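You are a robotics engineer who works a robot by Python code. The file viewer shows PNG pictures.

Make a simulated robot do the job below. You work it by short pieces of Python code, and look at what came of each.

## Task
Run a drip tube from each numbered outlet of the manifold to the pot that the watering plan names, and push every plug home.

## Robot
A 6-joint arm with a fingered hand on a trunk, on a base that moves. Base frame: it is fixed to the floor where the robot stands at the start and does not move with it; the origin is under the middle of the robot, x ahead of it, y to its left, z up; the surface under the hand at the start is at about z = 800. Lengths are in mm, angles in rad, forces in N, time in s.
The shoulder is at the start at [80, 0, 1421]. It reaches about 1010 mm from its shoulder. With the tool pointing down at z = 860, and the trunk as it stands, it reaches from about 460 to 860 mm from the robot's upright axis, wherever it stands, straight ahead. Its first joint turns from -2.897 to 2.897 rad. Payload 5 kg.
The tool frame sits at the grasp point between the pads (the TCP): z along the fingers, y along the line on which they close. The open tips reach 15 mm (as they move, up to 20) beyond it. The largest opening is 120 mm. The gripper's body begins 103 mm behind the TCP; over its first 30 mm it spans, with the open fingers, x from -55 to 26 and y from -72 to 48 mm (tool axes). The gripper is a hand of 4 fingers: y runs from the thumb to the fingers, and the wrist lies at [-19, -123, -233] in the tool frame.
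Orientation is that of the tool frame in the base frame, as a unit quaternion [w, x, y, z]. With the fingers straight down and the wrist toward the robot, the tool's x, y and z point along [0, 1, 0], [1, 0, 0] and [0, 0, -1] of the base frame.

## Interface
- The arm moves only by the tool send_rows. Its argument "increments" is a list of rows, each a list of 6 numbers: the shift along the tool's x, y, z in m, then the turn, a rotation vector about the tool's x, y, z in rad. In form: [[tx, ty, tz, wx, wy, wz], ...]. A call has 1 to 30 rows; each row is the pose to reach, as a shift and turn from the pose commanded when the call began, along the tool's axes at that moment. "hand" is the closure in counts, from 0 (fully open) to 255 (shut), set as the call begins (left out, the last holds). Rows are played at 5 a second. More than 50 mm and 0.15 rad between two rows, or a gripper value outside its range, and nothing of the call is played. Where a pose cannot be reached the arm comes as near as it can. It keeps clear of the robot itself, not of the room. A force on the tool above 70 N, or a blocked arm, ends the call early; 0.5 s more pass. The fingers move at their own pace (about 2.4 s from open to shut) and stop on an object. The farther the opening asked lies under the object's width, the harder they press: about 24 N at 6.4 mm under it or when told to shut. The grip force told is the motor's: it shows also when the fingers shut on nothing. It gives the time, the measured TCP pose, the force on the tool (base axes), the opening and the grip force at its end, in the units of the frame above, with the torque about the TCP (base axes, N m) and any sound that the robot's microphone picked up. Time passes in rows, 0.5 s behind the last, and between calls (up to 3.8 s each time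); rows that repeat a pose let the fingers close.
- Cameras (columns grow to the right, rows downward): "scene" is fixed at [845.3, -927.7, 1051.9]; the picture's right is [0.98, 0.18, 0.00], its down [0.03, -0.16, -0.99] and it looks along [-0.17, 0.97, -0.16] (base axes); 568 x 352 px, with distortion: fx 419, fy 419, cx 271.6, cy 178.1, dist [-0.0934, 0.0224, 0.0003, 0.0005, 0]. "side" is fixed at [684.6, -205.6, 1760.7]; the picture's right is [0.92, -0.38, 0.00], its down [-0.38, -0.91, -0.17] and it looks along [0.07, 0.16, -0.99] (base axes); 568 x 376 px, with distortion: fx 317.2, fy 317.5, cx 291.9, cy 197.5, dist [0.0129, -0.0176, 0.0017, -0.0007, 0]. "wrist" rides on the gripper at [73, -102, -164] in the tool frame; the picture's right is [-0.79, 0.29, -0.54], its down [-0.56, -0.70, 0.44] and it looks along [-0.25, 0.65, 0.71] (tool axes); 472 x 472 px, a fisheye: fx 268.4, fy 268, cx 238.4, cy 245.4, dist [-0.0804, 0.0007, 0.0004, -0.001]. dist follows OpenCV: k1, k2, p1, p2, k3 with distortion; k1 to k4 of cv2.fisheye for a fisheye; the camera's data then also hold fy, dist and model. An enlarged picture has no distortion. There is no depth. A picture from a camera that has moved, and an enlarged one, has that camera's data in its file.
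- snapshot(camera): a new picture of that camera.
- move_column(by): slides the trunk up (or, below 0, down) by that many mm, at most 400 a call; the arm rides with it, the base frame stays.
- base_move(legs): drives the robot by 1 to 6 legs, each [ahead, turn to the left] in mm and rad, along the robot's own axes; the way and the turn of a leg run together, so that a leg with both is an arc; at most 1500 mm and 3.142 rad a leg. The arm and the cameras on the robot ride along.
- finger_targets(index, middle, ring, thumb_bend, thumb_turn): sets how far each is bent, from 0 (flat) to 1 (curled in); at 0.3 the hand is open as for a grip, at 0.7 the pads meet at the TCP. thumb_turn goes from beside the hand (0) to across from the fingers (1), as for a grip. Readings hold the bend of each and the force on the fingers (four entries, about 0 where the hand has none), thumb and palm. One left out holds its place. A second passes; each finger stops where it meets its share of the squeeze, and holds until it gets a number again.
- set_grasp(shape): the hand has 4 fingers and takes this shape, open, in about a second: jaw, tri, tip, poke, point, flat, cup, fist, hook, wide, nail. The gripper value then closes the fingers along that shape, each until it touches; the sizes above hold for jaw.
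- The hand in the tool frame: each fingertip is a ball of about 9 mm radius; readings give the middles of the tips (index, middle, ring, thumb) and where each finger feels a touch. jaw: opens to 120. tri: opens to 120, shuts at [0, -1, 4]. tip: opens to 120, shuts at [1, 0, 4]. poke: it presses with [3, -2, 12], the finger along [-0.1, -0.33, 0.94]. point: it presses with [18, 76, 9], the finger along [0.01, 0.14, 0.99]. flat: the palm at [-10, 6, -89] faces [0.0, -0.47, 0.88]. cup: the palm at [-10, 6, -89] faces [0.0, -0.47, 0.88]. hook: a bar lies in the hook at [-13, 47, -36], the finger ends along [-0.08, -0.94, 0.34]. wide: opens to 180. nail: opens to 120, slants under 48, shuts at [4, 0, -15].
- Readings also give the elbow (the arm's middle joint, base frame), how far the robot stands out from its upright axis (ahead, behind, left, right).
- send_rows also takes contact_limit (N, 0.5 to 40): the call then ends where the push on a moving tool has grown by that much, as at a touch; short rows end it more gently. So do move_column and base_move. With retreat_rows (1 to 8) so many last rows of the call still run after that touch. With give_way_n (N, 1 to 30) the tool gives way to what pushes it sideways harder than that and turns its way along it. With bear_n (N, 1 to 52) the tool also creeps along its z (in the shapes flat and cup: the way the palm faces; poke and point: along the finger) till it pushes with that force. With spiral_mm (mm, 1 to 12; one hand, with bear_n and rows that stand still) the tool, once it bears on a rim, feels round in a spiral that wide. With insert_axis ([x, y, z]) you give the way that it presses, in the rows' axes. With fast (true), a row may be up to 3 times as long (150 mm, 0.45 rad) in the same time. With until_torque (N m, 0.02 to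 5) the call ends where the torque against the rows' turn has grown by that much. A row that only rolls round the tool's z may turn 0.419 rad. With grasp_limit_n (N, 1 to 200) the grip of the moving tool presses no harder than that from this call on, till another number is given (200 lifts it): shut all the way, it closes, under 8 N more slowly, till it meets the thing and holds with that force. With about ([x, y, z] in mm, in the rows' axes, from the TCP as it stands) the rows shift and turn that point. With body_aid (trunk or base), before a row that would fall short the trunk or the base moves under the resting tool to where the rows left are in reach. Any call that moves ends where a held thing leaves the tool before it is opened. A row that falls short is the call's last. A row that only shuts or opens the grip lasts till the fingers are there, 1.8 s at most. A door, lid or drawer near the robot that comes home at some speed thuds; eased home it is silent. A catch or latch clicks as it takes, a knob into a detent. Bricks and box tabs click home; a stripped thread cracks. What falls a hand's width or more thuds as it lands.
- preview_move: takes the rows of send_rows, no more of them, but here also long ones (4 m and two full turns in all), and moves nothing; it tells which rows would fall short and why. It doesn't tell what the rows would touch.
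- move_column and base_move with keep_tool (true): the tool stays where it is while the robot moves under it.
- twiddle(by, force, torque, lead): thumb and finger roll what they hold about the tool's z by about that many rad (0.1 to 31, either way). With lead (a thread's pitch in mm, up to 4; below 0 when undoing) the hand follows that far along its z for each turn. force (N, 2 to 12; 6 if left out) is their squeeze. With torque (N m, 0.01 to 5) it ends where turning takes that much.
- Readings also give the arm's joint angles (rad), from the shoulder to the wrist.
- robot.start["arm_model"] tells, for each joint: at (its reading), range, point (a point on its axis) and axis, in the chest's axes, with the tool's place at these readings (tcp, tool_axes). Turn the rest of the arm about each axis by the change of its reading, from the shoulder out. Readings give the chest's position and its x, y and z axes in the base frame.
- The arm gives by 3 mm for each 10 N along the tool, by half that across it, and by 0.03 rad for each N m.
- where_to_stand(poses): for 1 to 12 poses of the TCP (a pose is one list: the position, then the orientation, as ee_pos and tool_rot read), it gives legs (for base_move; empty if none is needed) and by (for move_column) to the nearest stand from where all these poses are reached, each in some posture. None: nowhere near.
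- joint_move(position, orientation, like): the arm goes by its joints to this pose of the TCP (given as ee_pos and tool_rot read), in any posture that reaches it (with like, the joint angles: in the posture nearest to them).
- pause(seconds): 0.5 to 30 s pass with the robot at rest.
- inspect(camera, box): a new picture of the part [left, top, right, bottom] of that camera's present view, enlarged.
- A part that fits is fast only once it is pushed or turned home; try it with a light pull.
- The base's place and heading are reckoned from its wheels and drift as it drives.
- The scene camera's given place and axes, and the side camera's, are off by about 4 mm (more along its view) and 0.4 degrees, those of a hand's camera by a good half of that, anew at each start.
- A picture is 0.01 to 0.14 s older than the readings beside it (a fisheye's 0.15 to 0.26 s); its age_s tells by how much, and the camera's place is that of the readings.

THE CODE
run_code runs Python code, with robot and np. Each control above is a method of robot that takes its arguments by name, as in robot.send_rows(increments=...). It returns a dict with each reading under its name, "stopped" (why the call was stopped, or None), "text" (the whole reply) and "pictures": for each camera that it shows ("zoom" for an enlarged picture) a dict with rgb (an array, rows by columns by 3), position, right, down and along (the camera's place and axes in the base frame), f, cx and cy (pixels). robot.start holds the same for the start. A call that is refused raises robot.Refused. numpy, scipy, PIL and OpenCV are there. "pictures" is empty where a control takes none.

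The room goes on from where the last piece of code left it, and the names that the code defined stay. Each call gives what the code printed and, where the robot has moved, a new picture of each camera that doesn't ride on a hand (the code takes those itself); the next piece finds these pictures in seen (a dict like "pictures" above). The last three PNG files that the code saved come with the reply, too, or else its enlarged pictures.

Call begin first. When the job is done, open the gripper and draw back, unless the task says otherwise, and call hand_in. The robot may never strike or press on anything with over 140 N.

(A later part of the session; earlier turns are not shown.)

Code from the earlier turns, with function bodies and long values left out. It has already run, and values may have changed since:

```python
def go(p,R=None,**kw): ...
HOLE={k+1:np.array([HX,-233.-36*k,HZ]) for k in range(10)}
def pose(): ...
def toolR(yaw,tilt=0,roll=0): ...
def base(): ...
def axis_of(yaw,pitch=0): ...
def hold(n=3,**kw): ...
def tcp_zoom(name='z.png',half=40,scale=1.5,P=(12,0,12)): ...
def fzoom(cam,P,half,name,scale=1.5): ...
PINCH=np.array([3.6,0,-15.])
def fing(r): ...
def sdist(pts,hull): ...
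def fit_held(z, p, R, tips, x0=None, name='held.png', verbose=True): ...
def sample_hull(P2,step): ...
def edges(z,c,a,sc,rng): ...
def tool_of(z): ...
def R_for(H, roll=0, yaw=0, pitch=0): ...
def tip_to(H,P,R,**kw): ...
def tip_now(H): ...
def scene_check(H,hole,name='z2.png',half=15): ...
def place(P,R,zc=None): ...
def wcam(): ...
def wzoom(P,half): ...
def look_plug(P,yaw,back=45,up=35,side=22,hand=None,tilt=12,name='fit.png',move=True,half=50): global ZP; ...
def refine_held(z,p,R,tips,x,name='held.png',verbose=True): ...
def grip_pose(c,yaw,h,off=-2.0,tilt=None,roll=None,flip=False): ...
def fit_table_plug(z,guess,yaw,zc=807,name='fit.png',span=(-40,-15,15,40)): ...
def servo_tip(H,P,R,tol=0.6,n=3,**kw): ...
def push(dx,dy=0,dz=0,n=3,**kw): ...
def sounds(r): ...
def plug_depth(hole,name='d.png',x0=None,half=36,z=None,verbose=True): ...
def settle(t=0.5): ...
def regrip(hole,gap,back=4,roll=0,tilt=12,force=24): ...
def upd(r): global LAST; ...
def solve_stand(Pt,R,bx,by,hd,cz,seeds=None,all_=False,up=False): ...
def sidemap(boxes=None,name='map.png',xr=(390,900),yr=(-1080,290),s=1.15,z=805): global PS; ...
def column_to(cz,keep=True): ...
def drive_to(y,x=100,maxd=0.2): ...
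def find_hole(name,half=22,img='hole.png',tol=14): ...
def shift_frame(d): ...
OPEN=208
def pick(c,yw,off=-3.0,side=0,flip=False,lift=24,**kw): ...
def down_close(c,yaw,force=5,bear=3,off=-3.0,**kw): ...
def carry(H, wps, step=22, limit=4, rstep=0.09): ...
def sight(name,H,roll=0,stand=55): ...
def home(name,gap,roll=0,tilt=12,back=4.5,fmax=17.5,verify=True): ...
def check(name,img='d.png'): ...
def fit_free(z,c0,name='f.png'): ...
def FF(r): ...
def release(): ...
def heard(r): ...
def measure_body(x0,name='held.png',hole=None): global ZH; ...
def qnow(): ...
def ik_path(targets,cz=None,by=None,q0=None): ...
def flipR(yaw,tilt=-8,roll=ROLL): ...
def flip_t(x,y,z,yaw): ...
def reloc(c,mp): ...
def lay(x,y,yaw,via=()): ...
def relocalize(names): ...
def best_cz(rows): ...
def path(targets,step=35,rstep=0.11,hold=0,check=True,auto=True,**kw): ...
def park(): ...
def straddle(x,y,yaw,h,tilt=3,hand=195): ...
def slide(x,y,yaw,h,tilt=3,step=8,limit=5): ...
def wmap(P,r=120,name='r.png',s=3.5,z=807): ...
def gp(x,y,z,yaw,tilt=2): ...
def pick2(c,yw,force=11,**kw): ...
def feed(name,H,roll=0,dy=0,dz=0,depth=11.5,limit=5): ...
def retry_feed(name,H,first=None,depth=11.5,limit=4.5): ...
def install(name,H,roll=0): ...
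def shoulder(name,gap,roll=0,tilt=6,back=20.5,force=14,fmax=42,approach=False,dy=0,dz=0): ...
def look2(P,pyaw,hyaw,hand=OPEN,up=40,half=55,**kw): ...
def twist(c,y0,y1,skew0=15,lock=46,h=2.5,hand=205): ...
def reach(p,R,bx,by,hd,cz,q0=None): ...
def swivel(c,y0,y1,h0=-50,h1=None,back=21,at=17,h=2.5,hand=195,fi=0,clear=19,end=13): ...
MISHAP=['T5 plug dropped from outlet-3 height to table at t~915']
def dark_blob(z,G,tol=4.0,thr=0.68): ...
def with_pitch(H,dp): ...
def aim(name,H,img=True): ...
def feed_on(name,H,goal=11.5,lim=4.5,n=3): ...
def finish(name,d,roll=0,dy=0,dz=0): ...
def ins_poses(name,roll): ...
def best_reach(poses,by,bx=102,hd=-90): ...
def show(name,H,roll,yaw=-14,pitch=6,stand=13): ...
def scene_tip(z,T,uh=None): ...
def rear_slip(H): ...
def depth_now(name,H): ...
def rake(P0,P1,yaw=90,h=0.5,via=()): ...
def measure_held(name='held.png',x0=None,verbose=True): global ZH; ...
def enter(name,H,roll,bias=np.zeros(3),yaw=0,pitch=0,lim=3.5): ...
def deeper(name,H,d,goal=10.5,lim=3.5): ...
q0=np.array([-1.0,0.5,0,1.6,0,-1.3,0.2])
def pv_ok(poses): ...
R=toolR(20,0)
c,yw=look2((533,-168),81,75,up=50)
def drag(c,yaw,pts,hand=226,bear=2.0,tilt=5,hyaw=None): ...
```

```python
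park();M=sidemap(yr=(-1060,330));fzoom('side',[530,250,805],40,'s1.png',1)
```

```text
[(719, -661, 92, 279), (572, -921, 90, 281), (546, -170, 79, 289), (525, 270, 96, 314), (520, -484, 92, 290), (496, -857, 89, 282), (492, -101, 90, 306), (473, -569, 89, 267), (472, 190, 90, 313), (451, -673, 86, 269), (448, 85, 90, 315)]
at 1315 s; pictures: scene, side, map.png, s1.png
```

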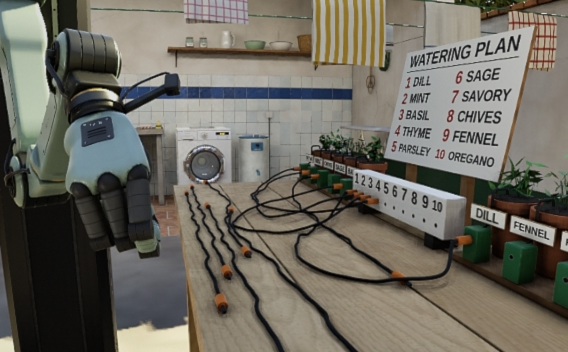

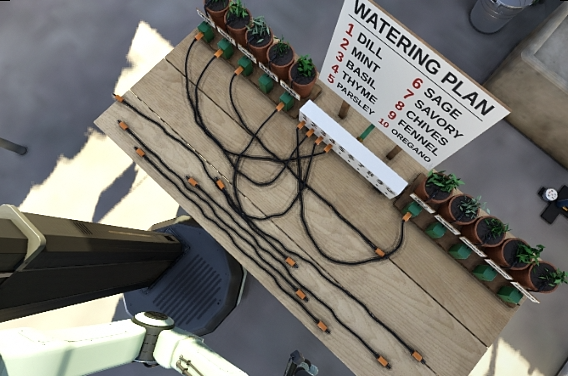

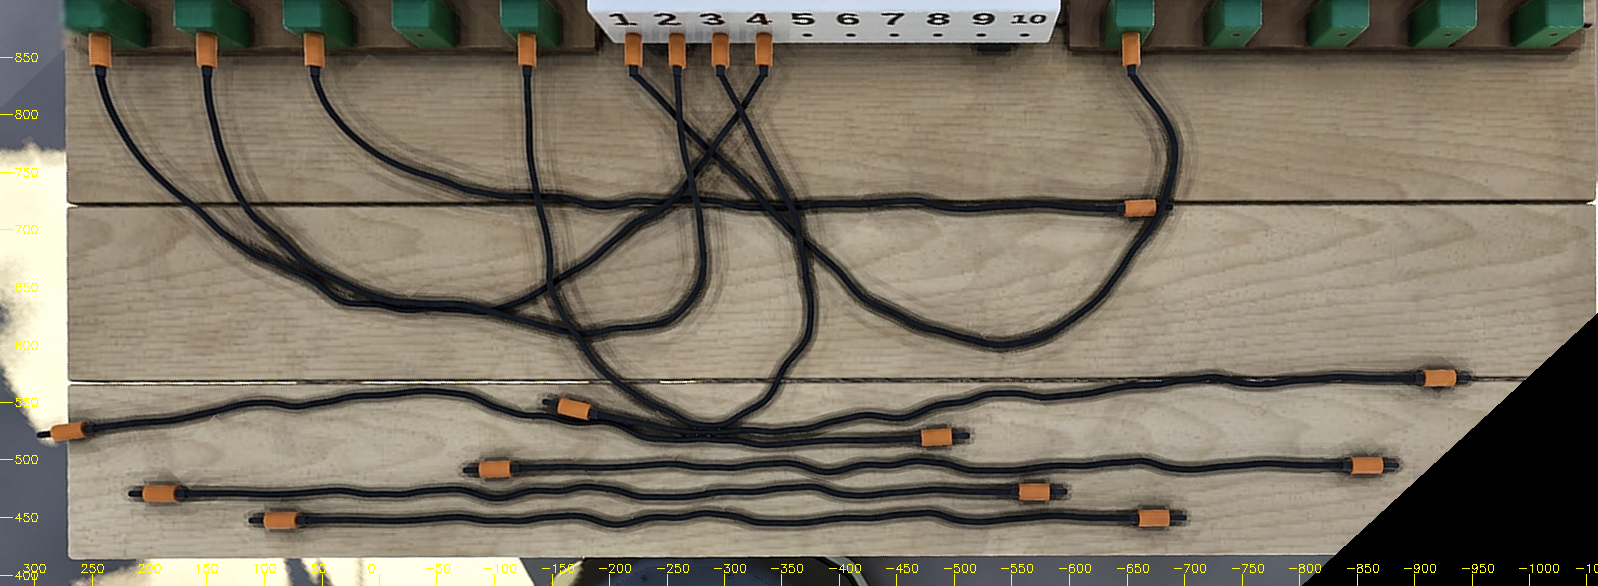

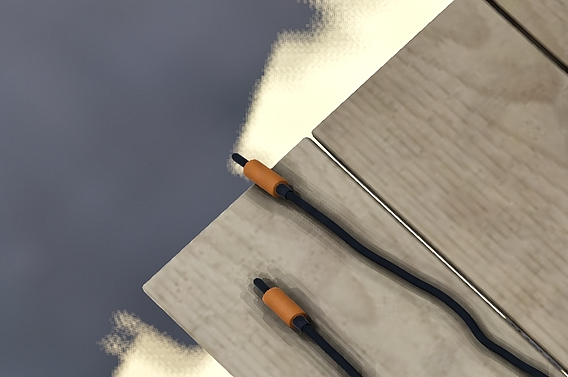

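```python
MISHAP.append('T7 dragged 8 cm by thumb, its plug half over left edge; drawn back')
path([(np.array([480,-400,910.]),toolR(45,10))],step=45,rstep=0.13);column_to(1420)
go([505,-95,860.],toolR(85,12),step=40,rstep=0.13);wmap((545,-50),r=60,s=5,z=803)
r=upd(robot.set_grasp(shape='point'));print(r['fingertips'])
```

```text
[[18.5, 77.3, -1.1], [-12.3, -8.2, -62.3], [-33.2, -13.3, -68.8], [22.9, 38.4, -31.6]]
at 1323 s; pictures: scene, side, r.png
```

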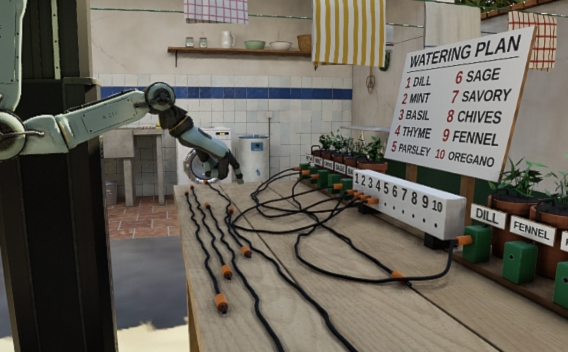

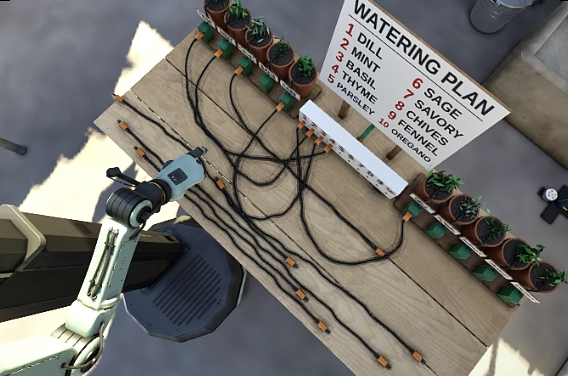

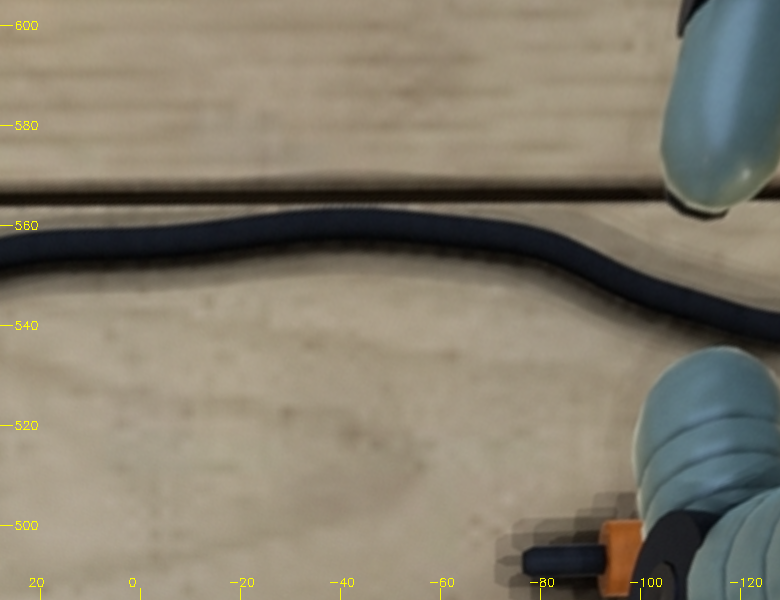

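```python
PT=np.array([18.3,75.8,8.5])
def press_drag(P0,pts,yaw=90,bear=2.0,zmin=802.5):
    R=toolR(yaw,0);at=lambda P,z:np.array([P[0],P[1],z])-R@PT
    go(at(P0,850),R,step=30);go(at(P0,822),R,step=14,contact_limit=4)
    r=go(at(P0,796),R,step=1.2,contact_limit=1.8);zt=(pose()[0]+pose()[1]@PT)[2];print('  touched at %.1f'%zt,r['stopped'] is not None,r.get('touch'),r['fingertips'][0])
    if zt<zmin: print('  on the table, not on the tube')
    r=hold(3,bear_n=bear);zt=(pose()[0]+pose()[1]@PT)[2]
    r=path([(at(P,zt),R) for P in pts],step=6,bear_n=bear);print('  dragged',FF(r),r['stopped'],'z %.1f'%(pose()[0]+pose()[1]@PT)[2])
    p,_=pose();go(p+[0,0,8],R,step=3);go(p+[0,0,60],R,step=20)
press_drag((561,-40),[(530,-90),(498,-145)])
settle(0.5);p,R=pose();go(p+[50,-50,0],R);wmap((520,-150),r=90,s=3.5,z=804)
```

```text
touched at 804.9 True None [18.4, 74.7, -0.3]
  dragged [-0.6  0.2  5.3] None z 804.8
at 1339 s; pictures: scene, side, r.png
```

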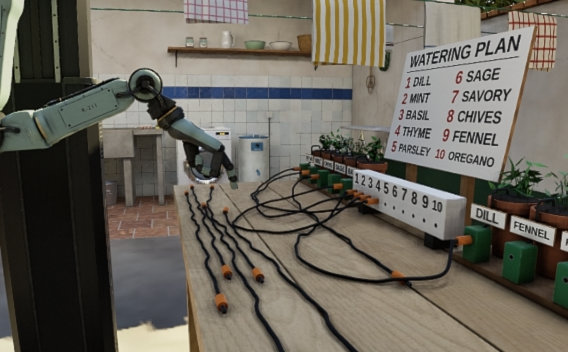

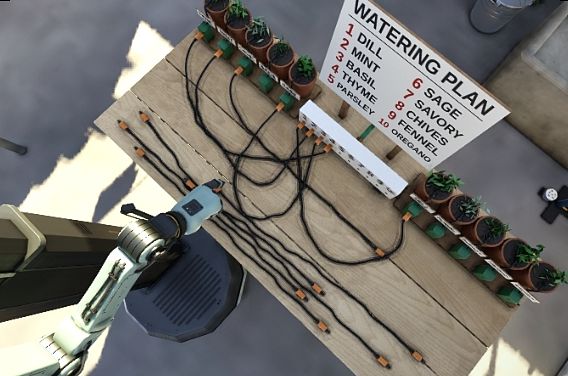

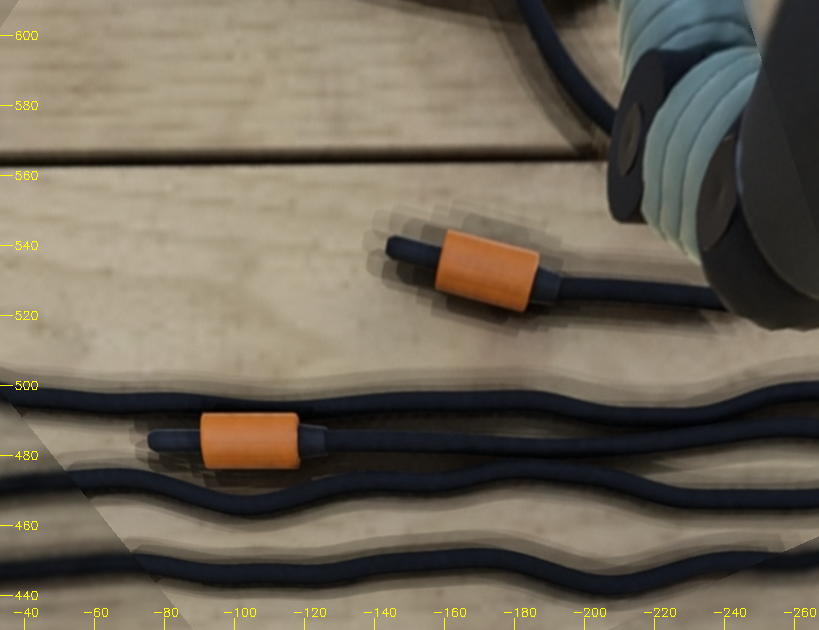

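```python
c,yw,e=look_plug((533,-173),78,move=False);print(c,yw,e)
P0=c+4*axis_of(yw)
press_drag(P0,[(P0[0]+10,P0[1]+30),(568,-85)],zmin=810)
settle(0.5);p,R=pose();go(p+[50,-50,0],R);wmap((550,-110),r=90,s=3.5,z=804)
```

```text
[ 530.2 -171.5  807. ] 75.38890093288265 0.11685665654983969
  touched at 811.4 True [[16.9, 75.2, 6.9], None, None, None] [16.1, 74.9, -0.5]
  dragged [ 0.4 -0.1 -0.3] None z 802.2
at 1354 s; pictures: scene, side, fit.png, r.png
```

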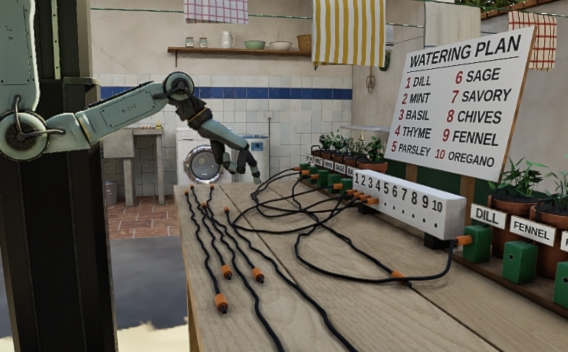

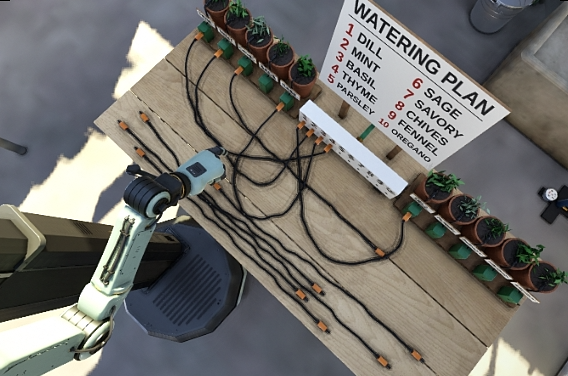

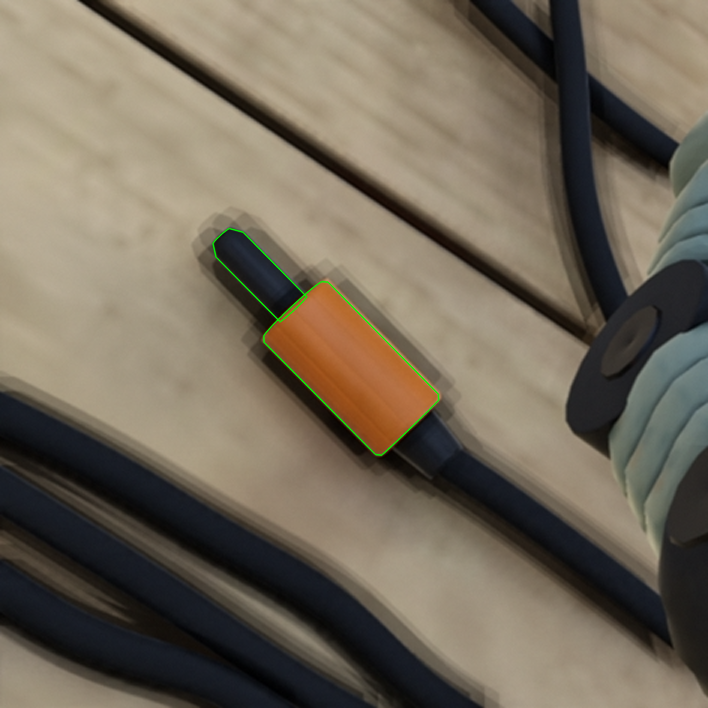

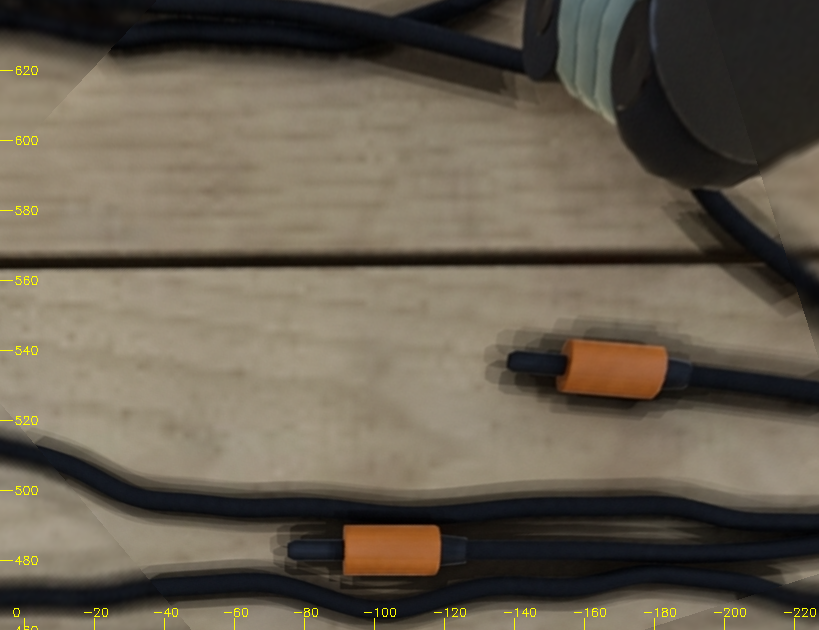

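```python
r=upd(robot.set_grasp(shape='nail'));hold(8,hand=OPEN)
c,yw=look2((534,-168),86,80,up=45)
def tow(c,yaw,pts,h=4.0,roll=3,tilt=5,force=5,hyaw=None,off=-1):
    hy=yaw if hyaw is None else hyaw
    path([grip_pose(c,hy,30,off,tilt=tilt,roll=roll)],step=35,rstep=0.12,hand=OPEN);go(*grip_pose(c,hy,14,off,tilt=tilt,roll=roll),step=8)
    r=go(*grip_pose(c,hy,h,off,tilt=tilt,roll=roll),step=1.5,contact_limit=2.0);h2=(pose()[0]+pose()[1]@PINCH)[2]-810.5;print('  down h %.1f'%h2,r['stopped'] is not None,r.get('touch'),FF(r))
    if r['stopped']: h=h2+1;push(0,0,1,n=1)
    r=hold(7,hand=255,grasp_limit_n=force);fing(r);print('  opening',r['opening']);tcp_zoom('z0.png',P=(8,0,-8),half=45)
    r=path([grip_pose(P[:2],P[2]+hy-yaw,h+1,off,tilt=tilt,roll=roll) for P in pts],step=6,rstep=0.05,contact_limit=5);print('  towed',FF(r),r['stopped'],r['opening'])
    settle(0.5);tcp_zoom('z1.png',P=(8,0,-8),half=45)
    hold(4,hand=OPEN);p,R=pose();go(p+[0,0,10],R,step=4);go(p+[0,0,35],R,step=14)
tow(c,yw,[(542,-135,80),(568,-85,72)])
c,yw=look2((566,-88),72,70,up=45)
```

```text
plug [ 534.  -167.3  807. ] yaw 85.5 err 0.08
  down h 5.7 False None [ 0.4  0.2 -0.9]
  ff [5.2, 0.1, 0.0, 0.0, 5.3, 0.1] tips [4.8, 10.6, -14.4] [3.2, -16.0, -16.6] touch [[0.0, 3.9, -7.4], None, None, [-1.8, -8.9, -6.9]]
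  opening 5.8
  towed [-0.2 -1.3  1.7] None 5.4
plug [565.3 -81.9 807. ] yaw 77.7 err 0.10
at 1376 s; pictures: scene, side, z0.png, z1.png, fit.png
```

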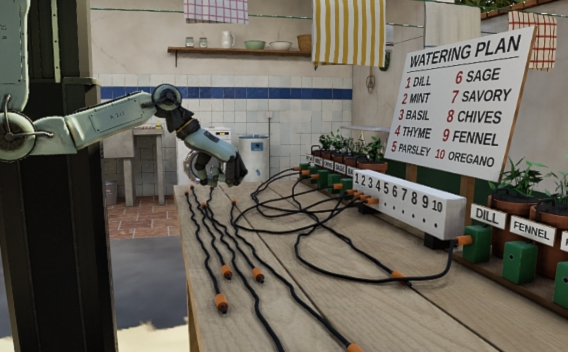

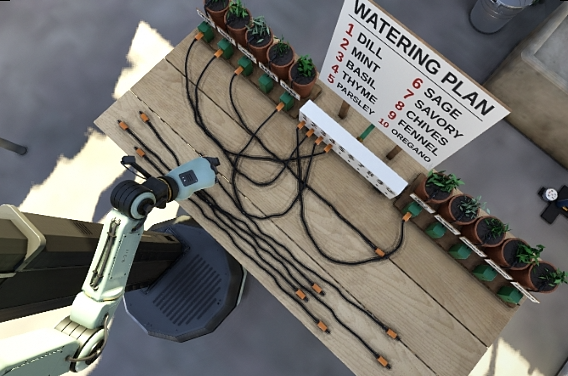

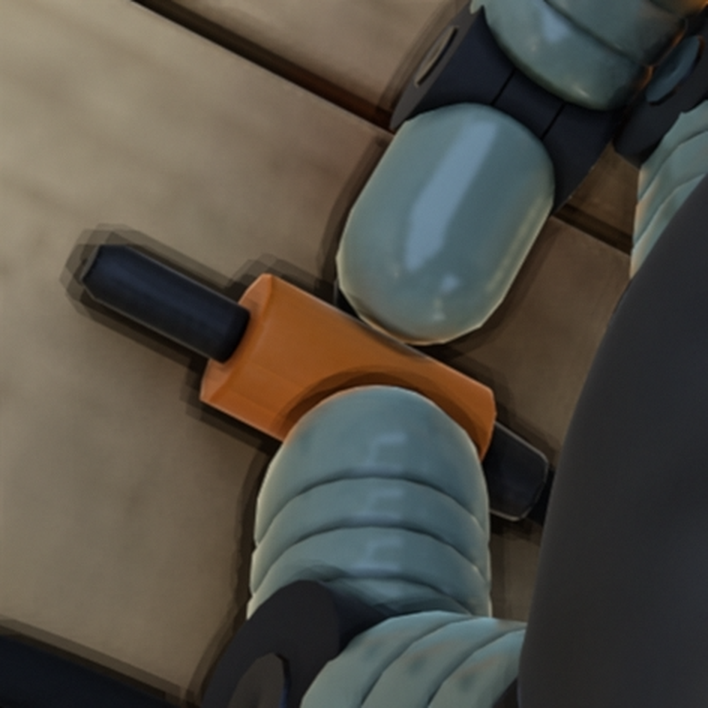

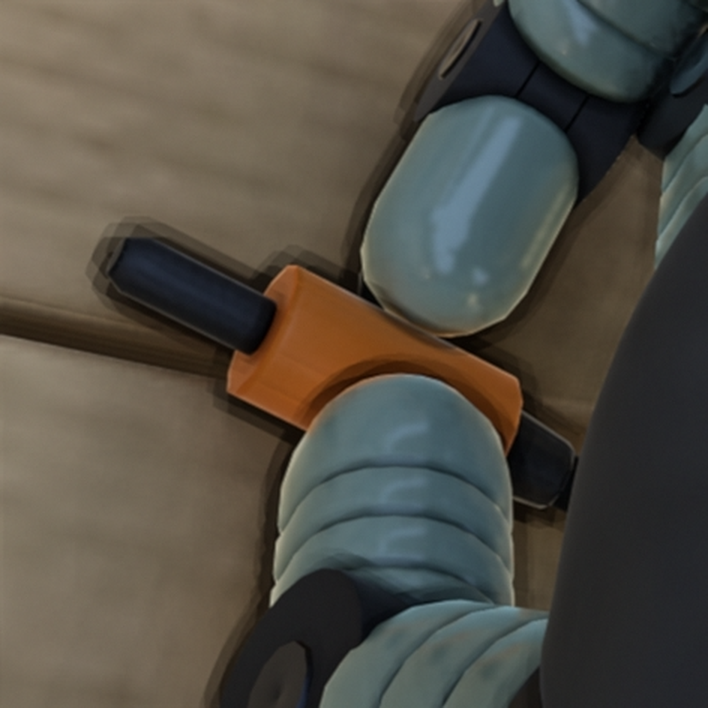

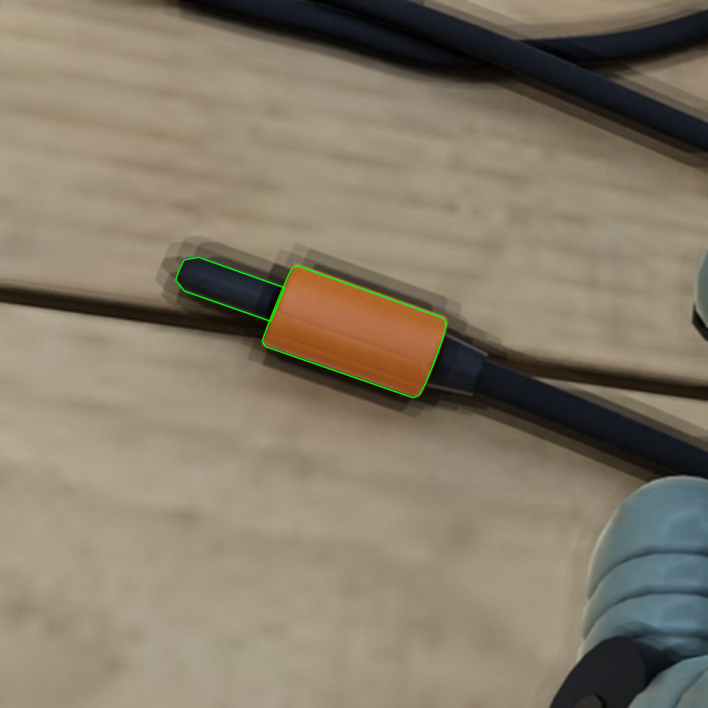

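```python
H=pick2(c,yw)
carry(H,[(562,-110,890,75),(560,-210,990,60),(570,-330,1020,40),(620,-400,960,20)],limit=None);settle(0.5)
fzoom('scene',[620,-420,880],120,'s0.png',1)
H=measure_held('h0.png',x0=H['x'])
carry(H,[(690,-400,895,5),(755,-385,865,0)],limit=None);column_to(1290);settle(0.5)
fzoom('scene',[660,-420,850],120,'s1.png',1)
H=measure_held('h0.png',x0=H['x'])
```

```text
down: pinch height 809.3 [None, None, None, [-3.3, -17.3, -6.9]]
  ff [4.3, 0.0, 0.1, 0.1, 4.3, 0.1] tips [5.1, 10.7, -14.5] [2.8, -16.9, -16.6] touch [[4.9, 4.3, -13.2], None, None, [2.8, -8.4, -15.2]]
  opening 6.7
  t 1385.5 held c [  6.3  -2.1 -10.8] yaw -3.1 pitch -7.4 tip [35.  -3.6 -7. ] n 53 71 err 0.11 [(-7, 0.11), (-7, 0.11), (-7, 0.11), (-7, 0.11), (-23, 0.16)]
  gf 10.6
  t 1391.0 held c [  6.9  -2.5 -10.6] yaw -1.3 pitch -5.5 tip [35.8 -3.2 -7.8] n 53 71 err 0.08 [(-6, 0.08)]
  t 1396.7 held c [  7.5  -2.9 -10. ] yaw -2.1 pitch -2.5 tip [36.4 -4.  -8.7] n 56 71 err 0.09 [(-2, 0.09)]
at 1397 s; pictures: scene, side, s0.png, s1.png, h0.png
```

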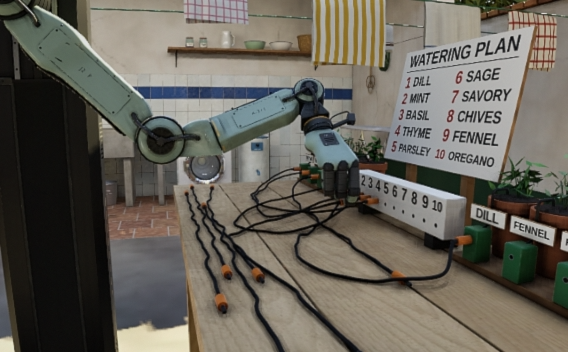

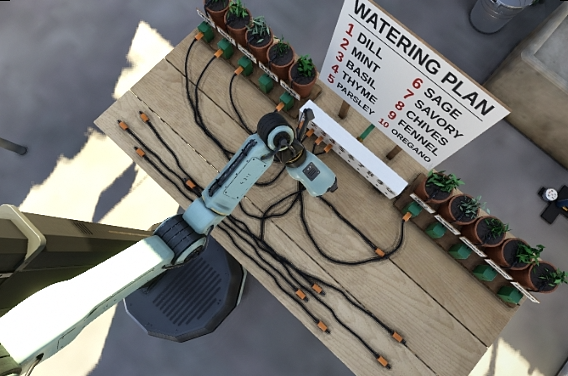

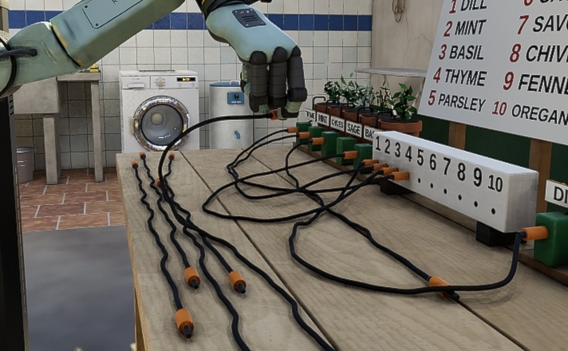

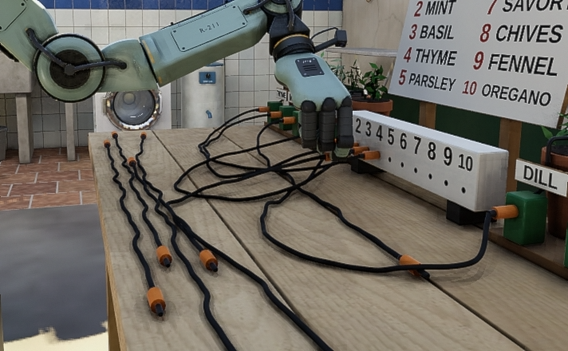

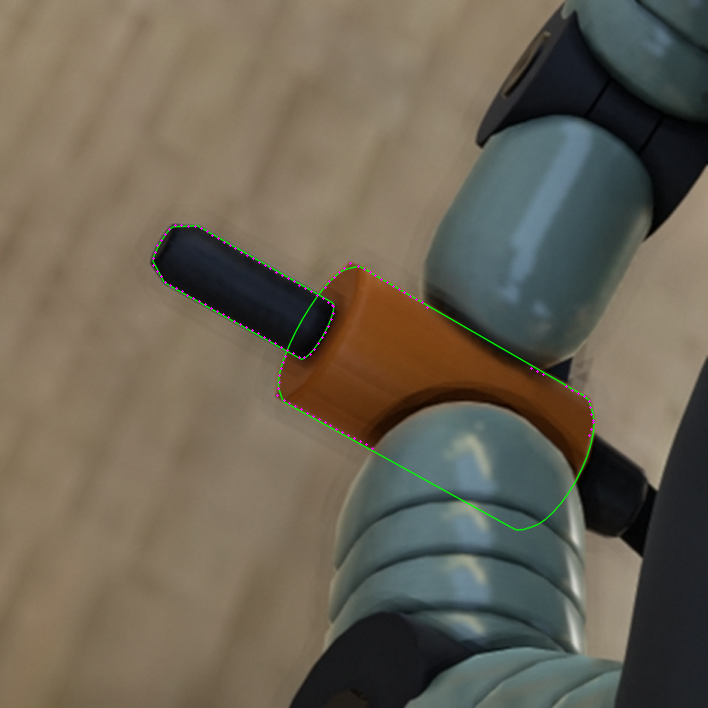

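```python
def prep(name,H,roll,yaw=0,pitch=0):
    R=R_for(H,roll,yaw,pitch);ps=[(HOLE[name]+[16,0,0]-R@H['tip'],R)]+ins_poses(name,roll)[1:]
    bx,by,hd=base();sc={cz:min(reach(p,R_,bx,by,hd,cz)[0] for p,R_ in ps) for cz in range(1180,1361,30)}
    good=[cz for cz in sc if sc[cz]>0.2];cz=min(good,key=lambda c:abs(c-1240)) if good else max(sc,key=sc.get)
    print('  trunk',cz,'margin',sc[cz]);column_to(cz);return sc[cz]
def get_bias(name,H,roll,syaw,spitch=8):
    H,e,em=show(name,H,roll,yaw=syaw,pitch=spitch,stand=14)
    b=(e-em)*[0,1,1]
    if abs(b[2])<0.02 or abs(b[2])>5: print('  no scene fix');b=np.array([0,0,0.6])
    return H,b
prep(5,H,24,0,3)
H=sight(5,H,roll=10)
H,b=get_bias(5,H,14,-18,10)
H,d=enter(5,H,22,bias=b,pitch=3)
```

```text
trunk 1240 margin 0.23
  hole 5 [-0.5  0.2  0. ] size 7.5 ray [0.28, -0.33, -0.9]
  t 1400.1 held c [  7.5  -3.1 -10. ] yaw -2.1 pitch -3.1 tip [36.5 -4.1 -8.4] n 58 71 err 0.10 [(-3, 0.1), (-3, 0.1), (-3, 0.1), (-3, 0.1), (-3, 0.1)]
  aim: model [-12.8   1.4  -4.1] seen [-12.8   2.3  -1.4] found [False, True, True]
  t 1405.2 held c [ 7.  -3.4 -9.4] yaw -1.0 pitch -3.2 tip [36.  -3.9 -7.8] n 58 70 err 0.10 [(-3, 0.1), (-3, 0.1), (-3, 0.1), (-3, 0.1), (-23, 0.14)]
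  before: tip [-14.3  -0.5   0.5] shift [ 0.2 -1.4  0.9] cor [ 0.9 -0.7]
  stopped
  depth by pose [ 5.4 -0.2 -1.2] slip 0.4 F [-1.4 -0.1  0.4]
at 1409 s; pictures: scene, side, hole.png, aim.png, h0.png
```

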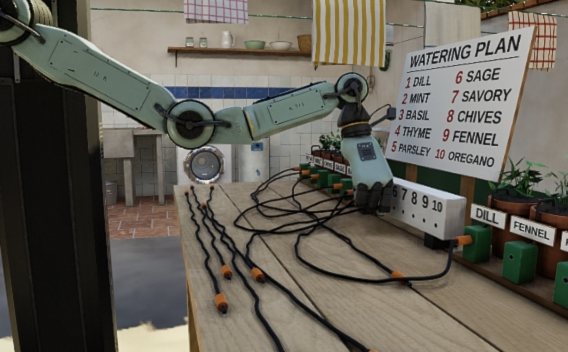

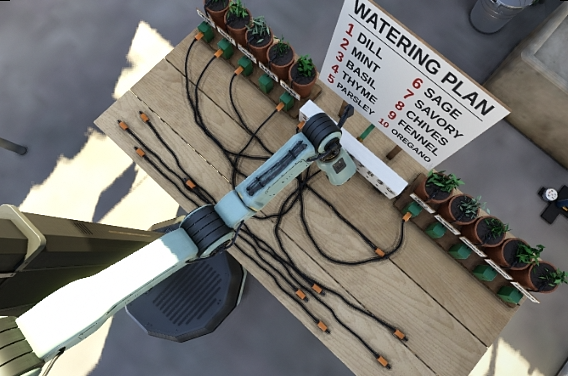

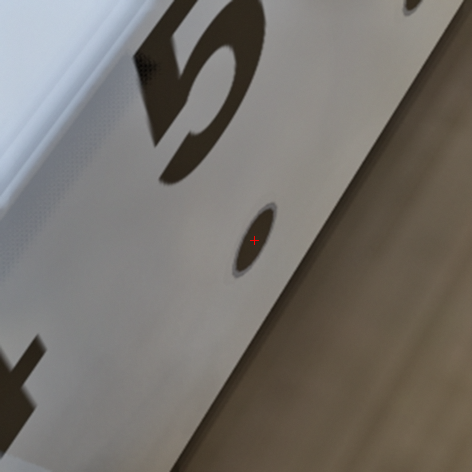

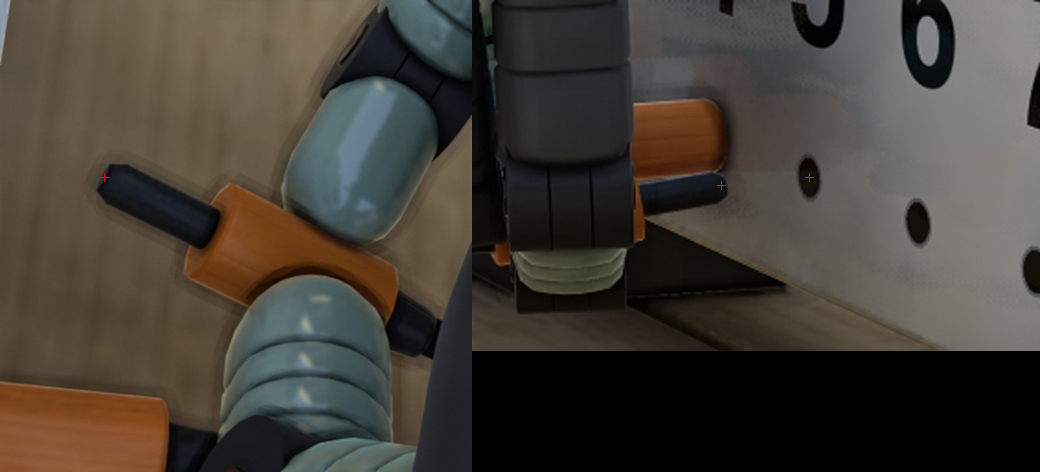

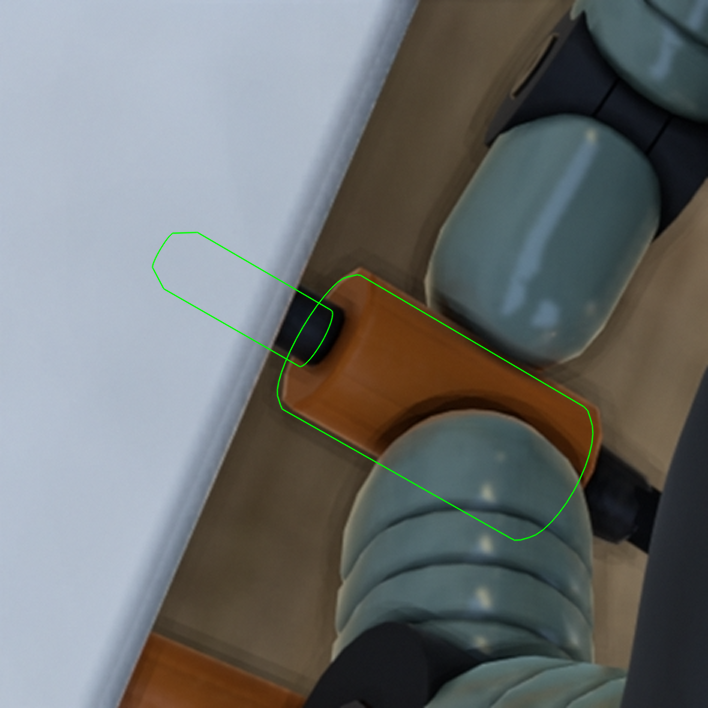

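```python
d=deeper(5,H,d)
if d>6.5: finish(5,d,24,dy=0,dz=-1)
```

```text
depth by pose [ 5.9  0.4 -1.9] slip 0.5 F [-1.9 -0.5  0.9]
at 1411 s; pictures: scene, side, h0.png
```

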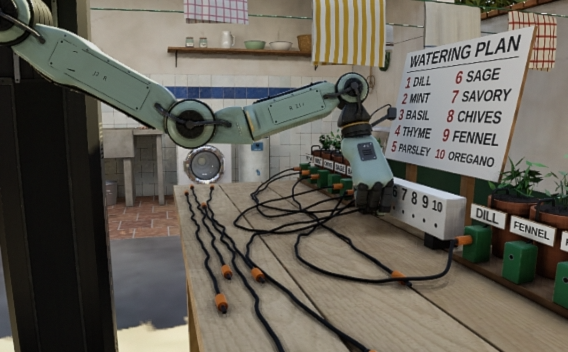

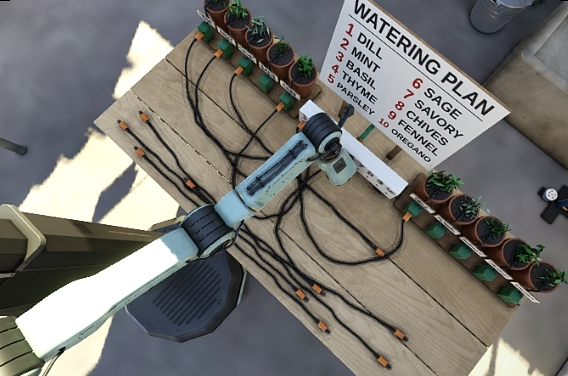

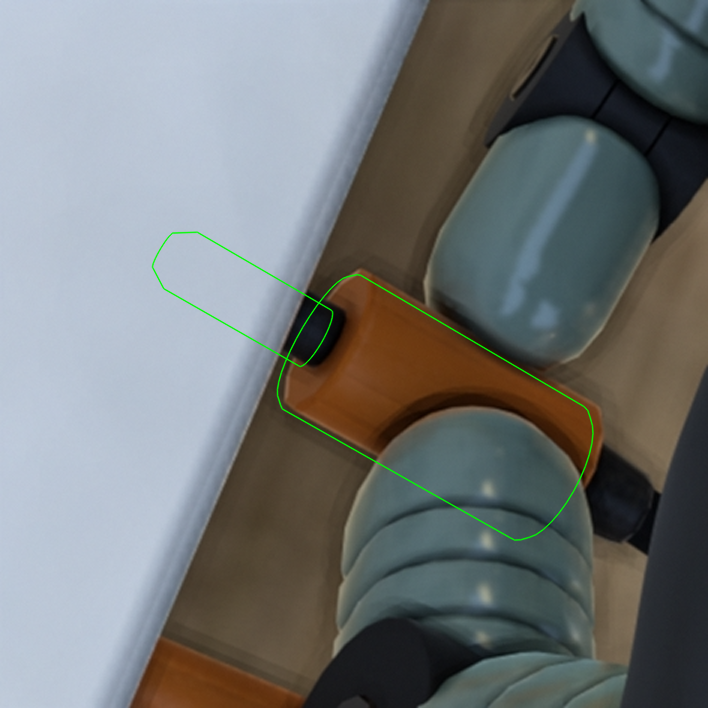

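```python
def tilt_about(Ptool,dpitch=0,dyaw=0,shift=(0,0,0)):
    p,R=pose();P=p+R@Ptool;R2=toolR(dyaw,dpitch)@toolR(0,0).T@R
    return go(P+np.array(shift,float)-R2@Ptool,R2,step=2,rstep=0.02,contact_limit=4)
tilt_about(H['tip']-3*H['a'],-2.5,0,(0,-0.3,0.3));print(FF(settle(0.5)))
r=push(6,n=6,contact_limit=4.5);settle(0.5);d=depth_now(5,H)
```

```text
[-0.2 -0.3  0.6]
  depth by pose [ 6.5 -0.7 -2.3] slip 0.6 F [-2.7 -0.2 -0.1]
at 1414 s; pictures: scene, side, h0.png
```

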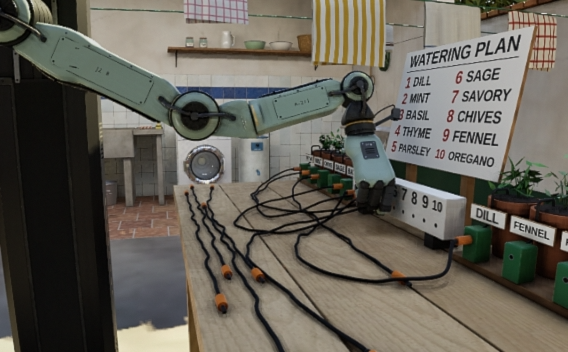

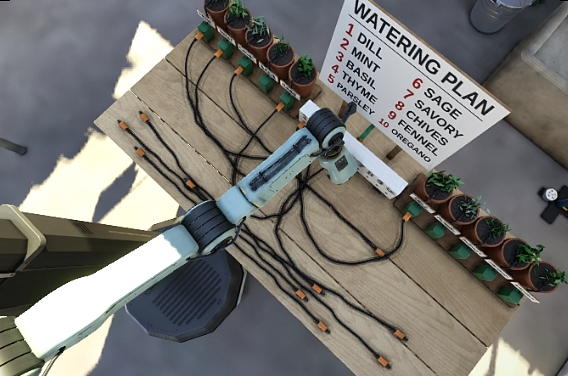

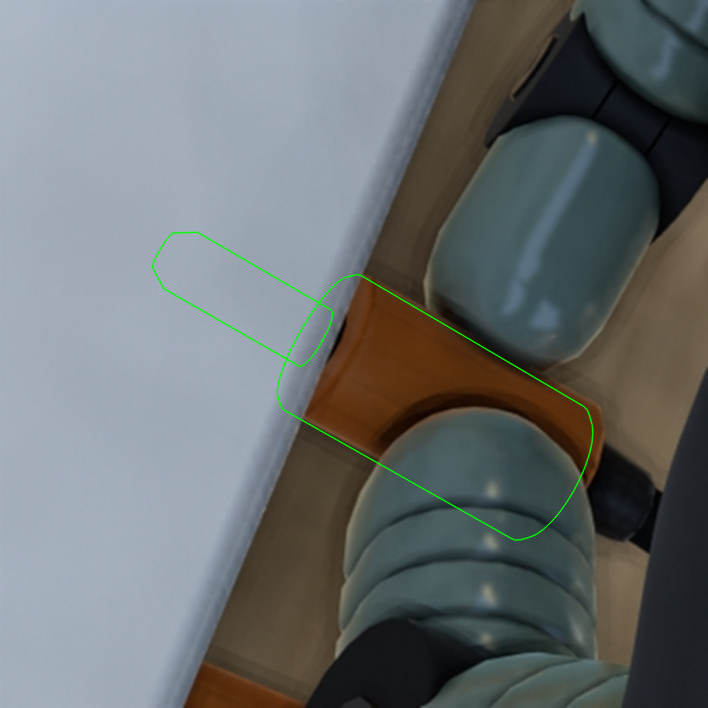

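```python
r=push(5,n=6,contact_limit=4.0);settle(0.5);d=depth_now(5,H)
if d>6.5: finish(5,d,24,dy=0,dz=-0.7)
```

```text
depth by pose [ 7.  -0.6 -2.1] slip 0.4 F [-3.9  0.   0.8]
  regrip open 0.0 at [ 0.4 -0.3  0.5] F [-0.9 -0.7  0.2]
   ff [15.6, 0.0, 0.0, 0.1, 10.4, 0.0] [4.4, 7.7, -13.2] [1.6, -11.5, -16.0] [[9.0, 2.8, -11.4], None, None, [4.2, -5.8, -9.7]] F [-17.6  -0.7  -0.1]
  >> heard: snap
  push 1.0:5 1.3:7 3.5:10 3.0:12 4.4:18 4.8:21 5.3:24 5.8:27 6.7:31 11.4:26 14.3:26 13.4:28 16.9:29 16.4:30 19.4:32 24.9:21* lat [-2.9  1.9] snap True
gap -1.8 [-0.7 -0.3  0.4  0.3]
DONE ['1', 'MINT', 'THYME', 2, 'CHIVES', 'BASIL', 3, 4, 'DILL', 5]
at 1447 s; pictures: scene, side, h0.png, d.png
```

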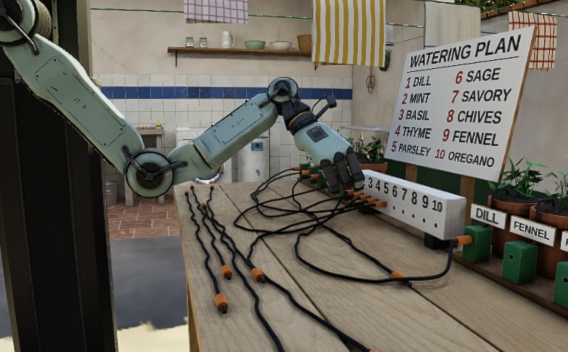

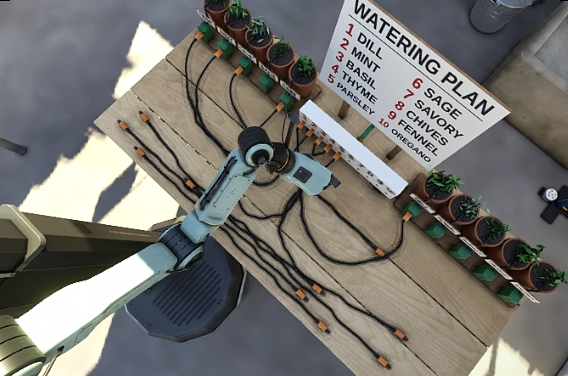

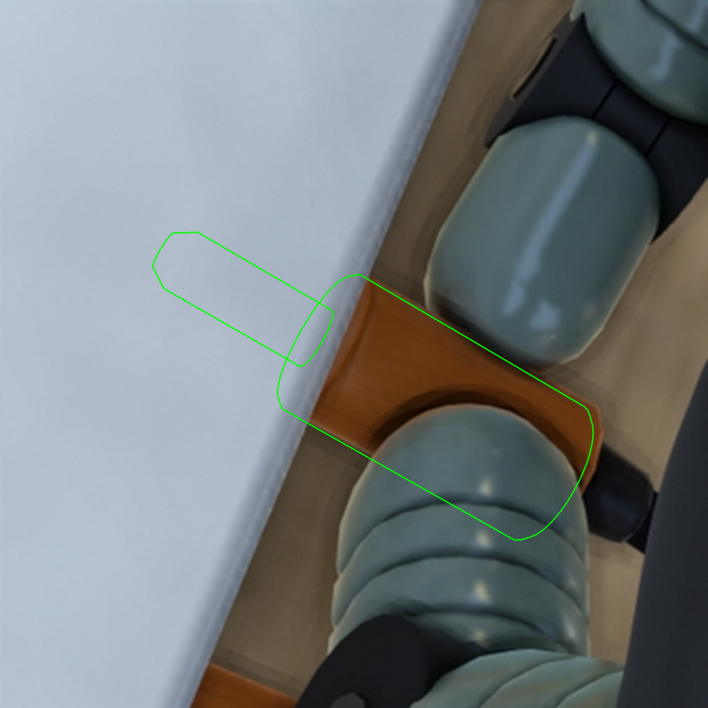

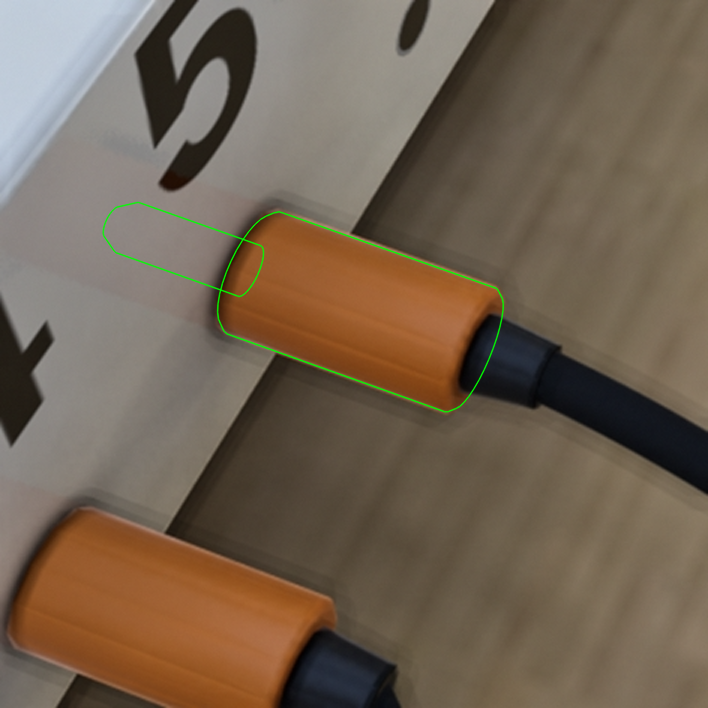

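```python
park();M=sidemap()
```

```text
[(719, -661, 94, 271), (583, -846, 93, 296), (535, 162, 84, 310), (517, -593, 94, 272), (496, -858, 89, 280), (483, -101, 90, 293), (473, -569, 90, 265), (472, 190, 90, 310), (451, -673, 87, 269), (448, 85, 89, 312)]
at 1453 s; pictures: scene, side, map.png
```

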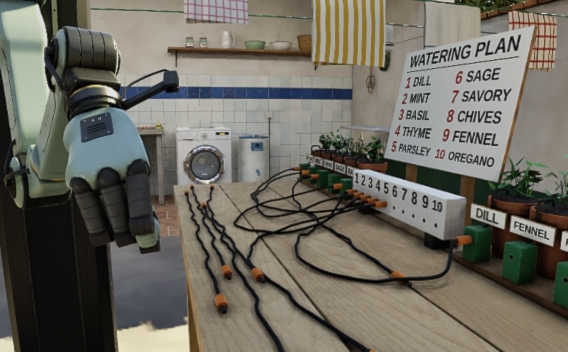

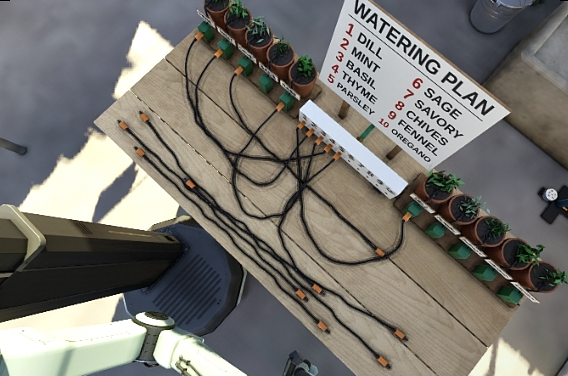

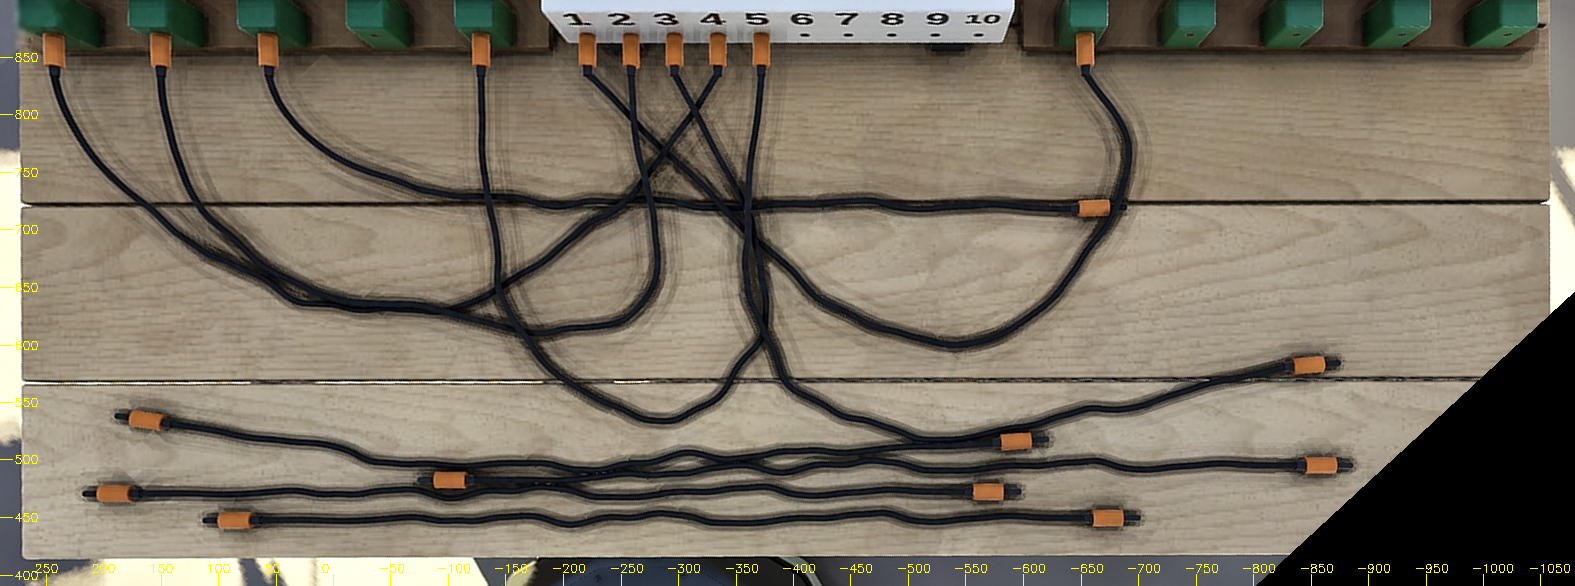

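```python
def table(poses,bys):
    return [(by,)+tuple(map(float,max(((min(reach(p,R,100,by,-90,cz,q0)[0] for p,R in poses),cz) for cz in range(1170,1480,50))))) for by in bys]
bys=(-480,-530,-580,-630,-680)
print('tow0',table([grip_pose([583,-846],93,4,0,tilt=5,roll=3)],bys))
for hy in (120,130,140): print('tow',hy,table([grip_pose([700,-810],hy,4,0,tilt=5,roll=3)],bys))
for hy in (-35,-45,-55): print('pick',hy,table([grip_pose([700,-810],hy,0,-3),grip_pose([700,-810],hy,24,-3)],bys))
print('ins',table(ins_poses('PARSLEY',0),bys))
```

```text
tow0 [(-480, 0.85, 1470.0), (-530, 0.85, 1470.0), (-580, 0.87, 1470.0), (-630, 0.89, 1470.0), (-680, 0.92, 1470.0)]
tow 120 [(-480, 0.58, 1370.0), (-530, 0.61, 1370.0), (-580, 0.7, 1420.0), (-630, 0.75, 1420.0), (-680, 0.76, 1420.0)]
tow 130 [(-480, 0.47, 1320.0), (-530, 0.57, 1370.0), (-580, 0.57, 1420.0), (-630, 0.69, 1420.0), (-680, 0.7, 1420.0)]
tow 140 [(-480, 0.43, 1320.0), (-530, 0.45, 1370.0), (-580, 0.5, 1370.0), (-630, 0.56, 1420.0), (-680, 0.65, 1420.0)]
pick -35 [(-480, 0.29, 1370.0), (-530, 0.22, 1370.0), (-580, 0.17, 1370.0), (-630, 0.12, 1370.0), (-680, 0.09, 1370.0)]
pick -45 [(-480, 0.13, 1320.0), (-530, 0.13, 1370.0), (-580, 0.16, 1370.0), (-630, 0.12, 1370.0), (-680, 0.1, 1370.0)]
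pick -55 [(-480, -1.0, 1470.0), (-530, 0.06, 1320.0), (-580, 0.01, 1320.0), (-630, -1.0, 1470.0), (-680, -1.0, 1470.0)]
ins [(-480, 0.41, 1220.0), (-530, 0.4, 1270.0), (-580, 0.38, 1270.0), (-630, 0.34, 1270.0), (-680, 0.3, 1270.0)]
at 1453 s; pictures: none, as the robot has not moved
```

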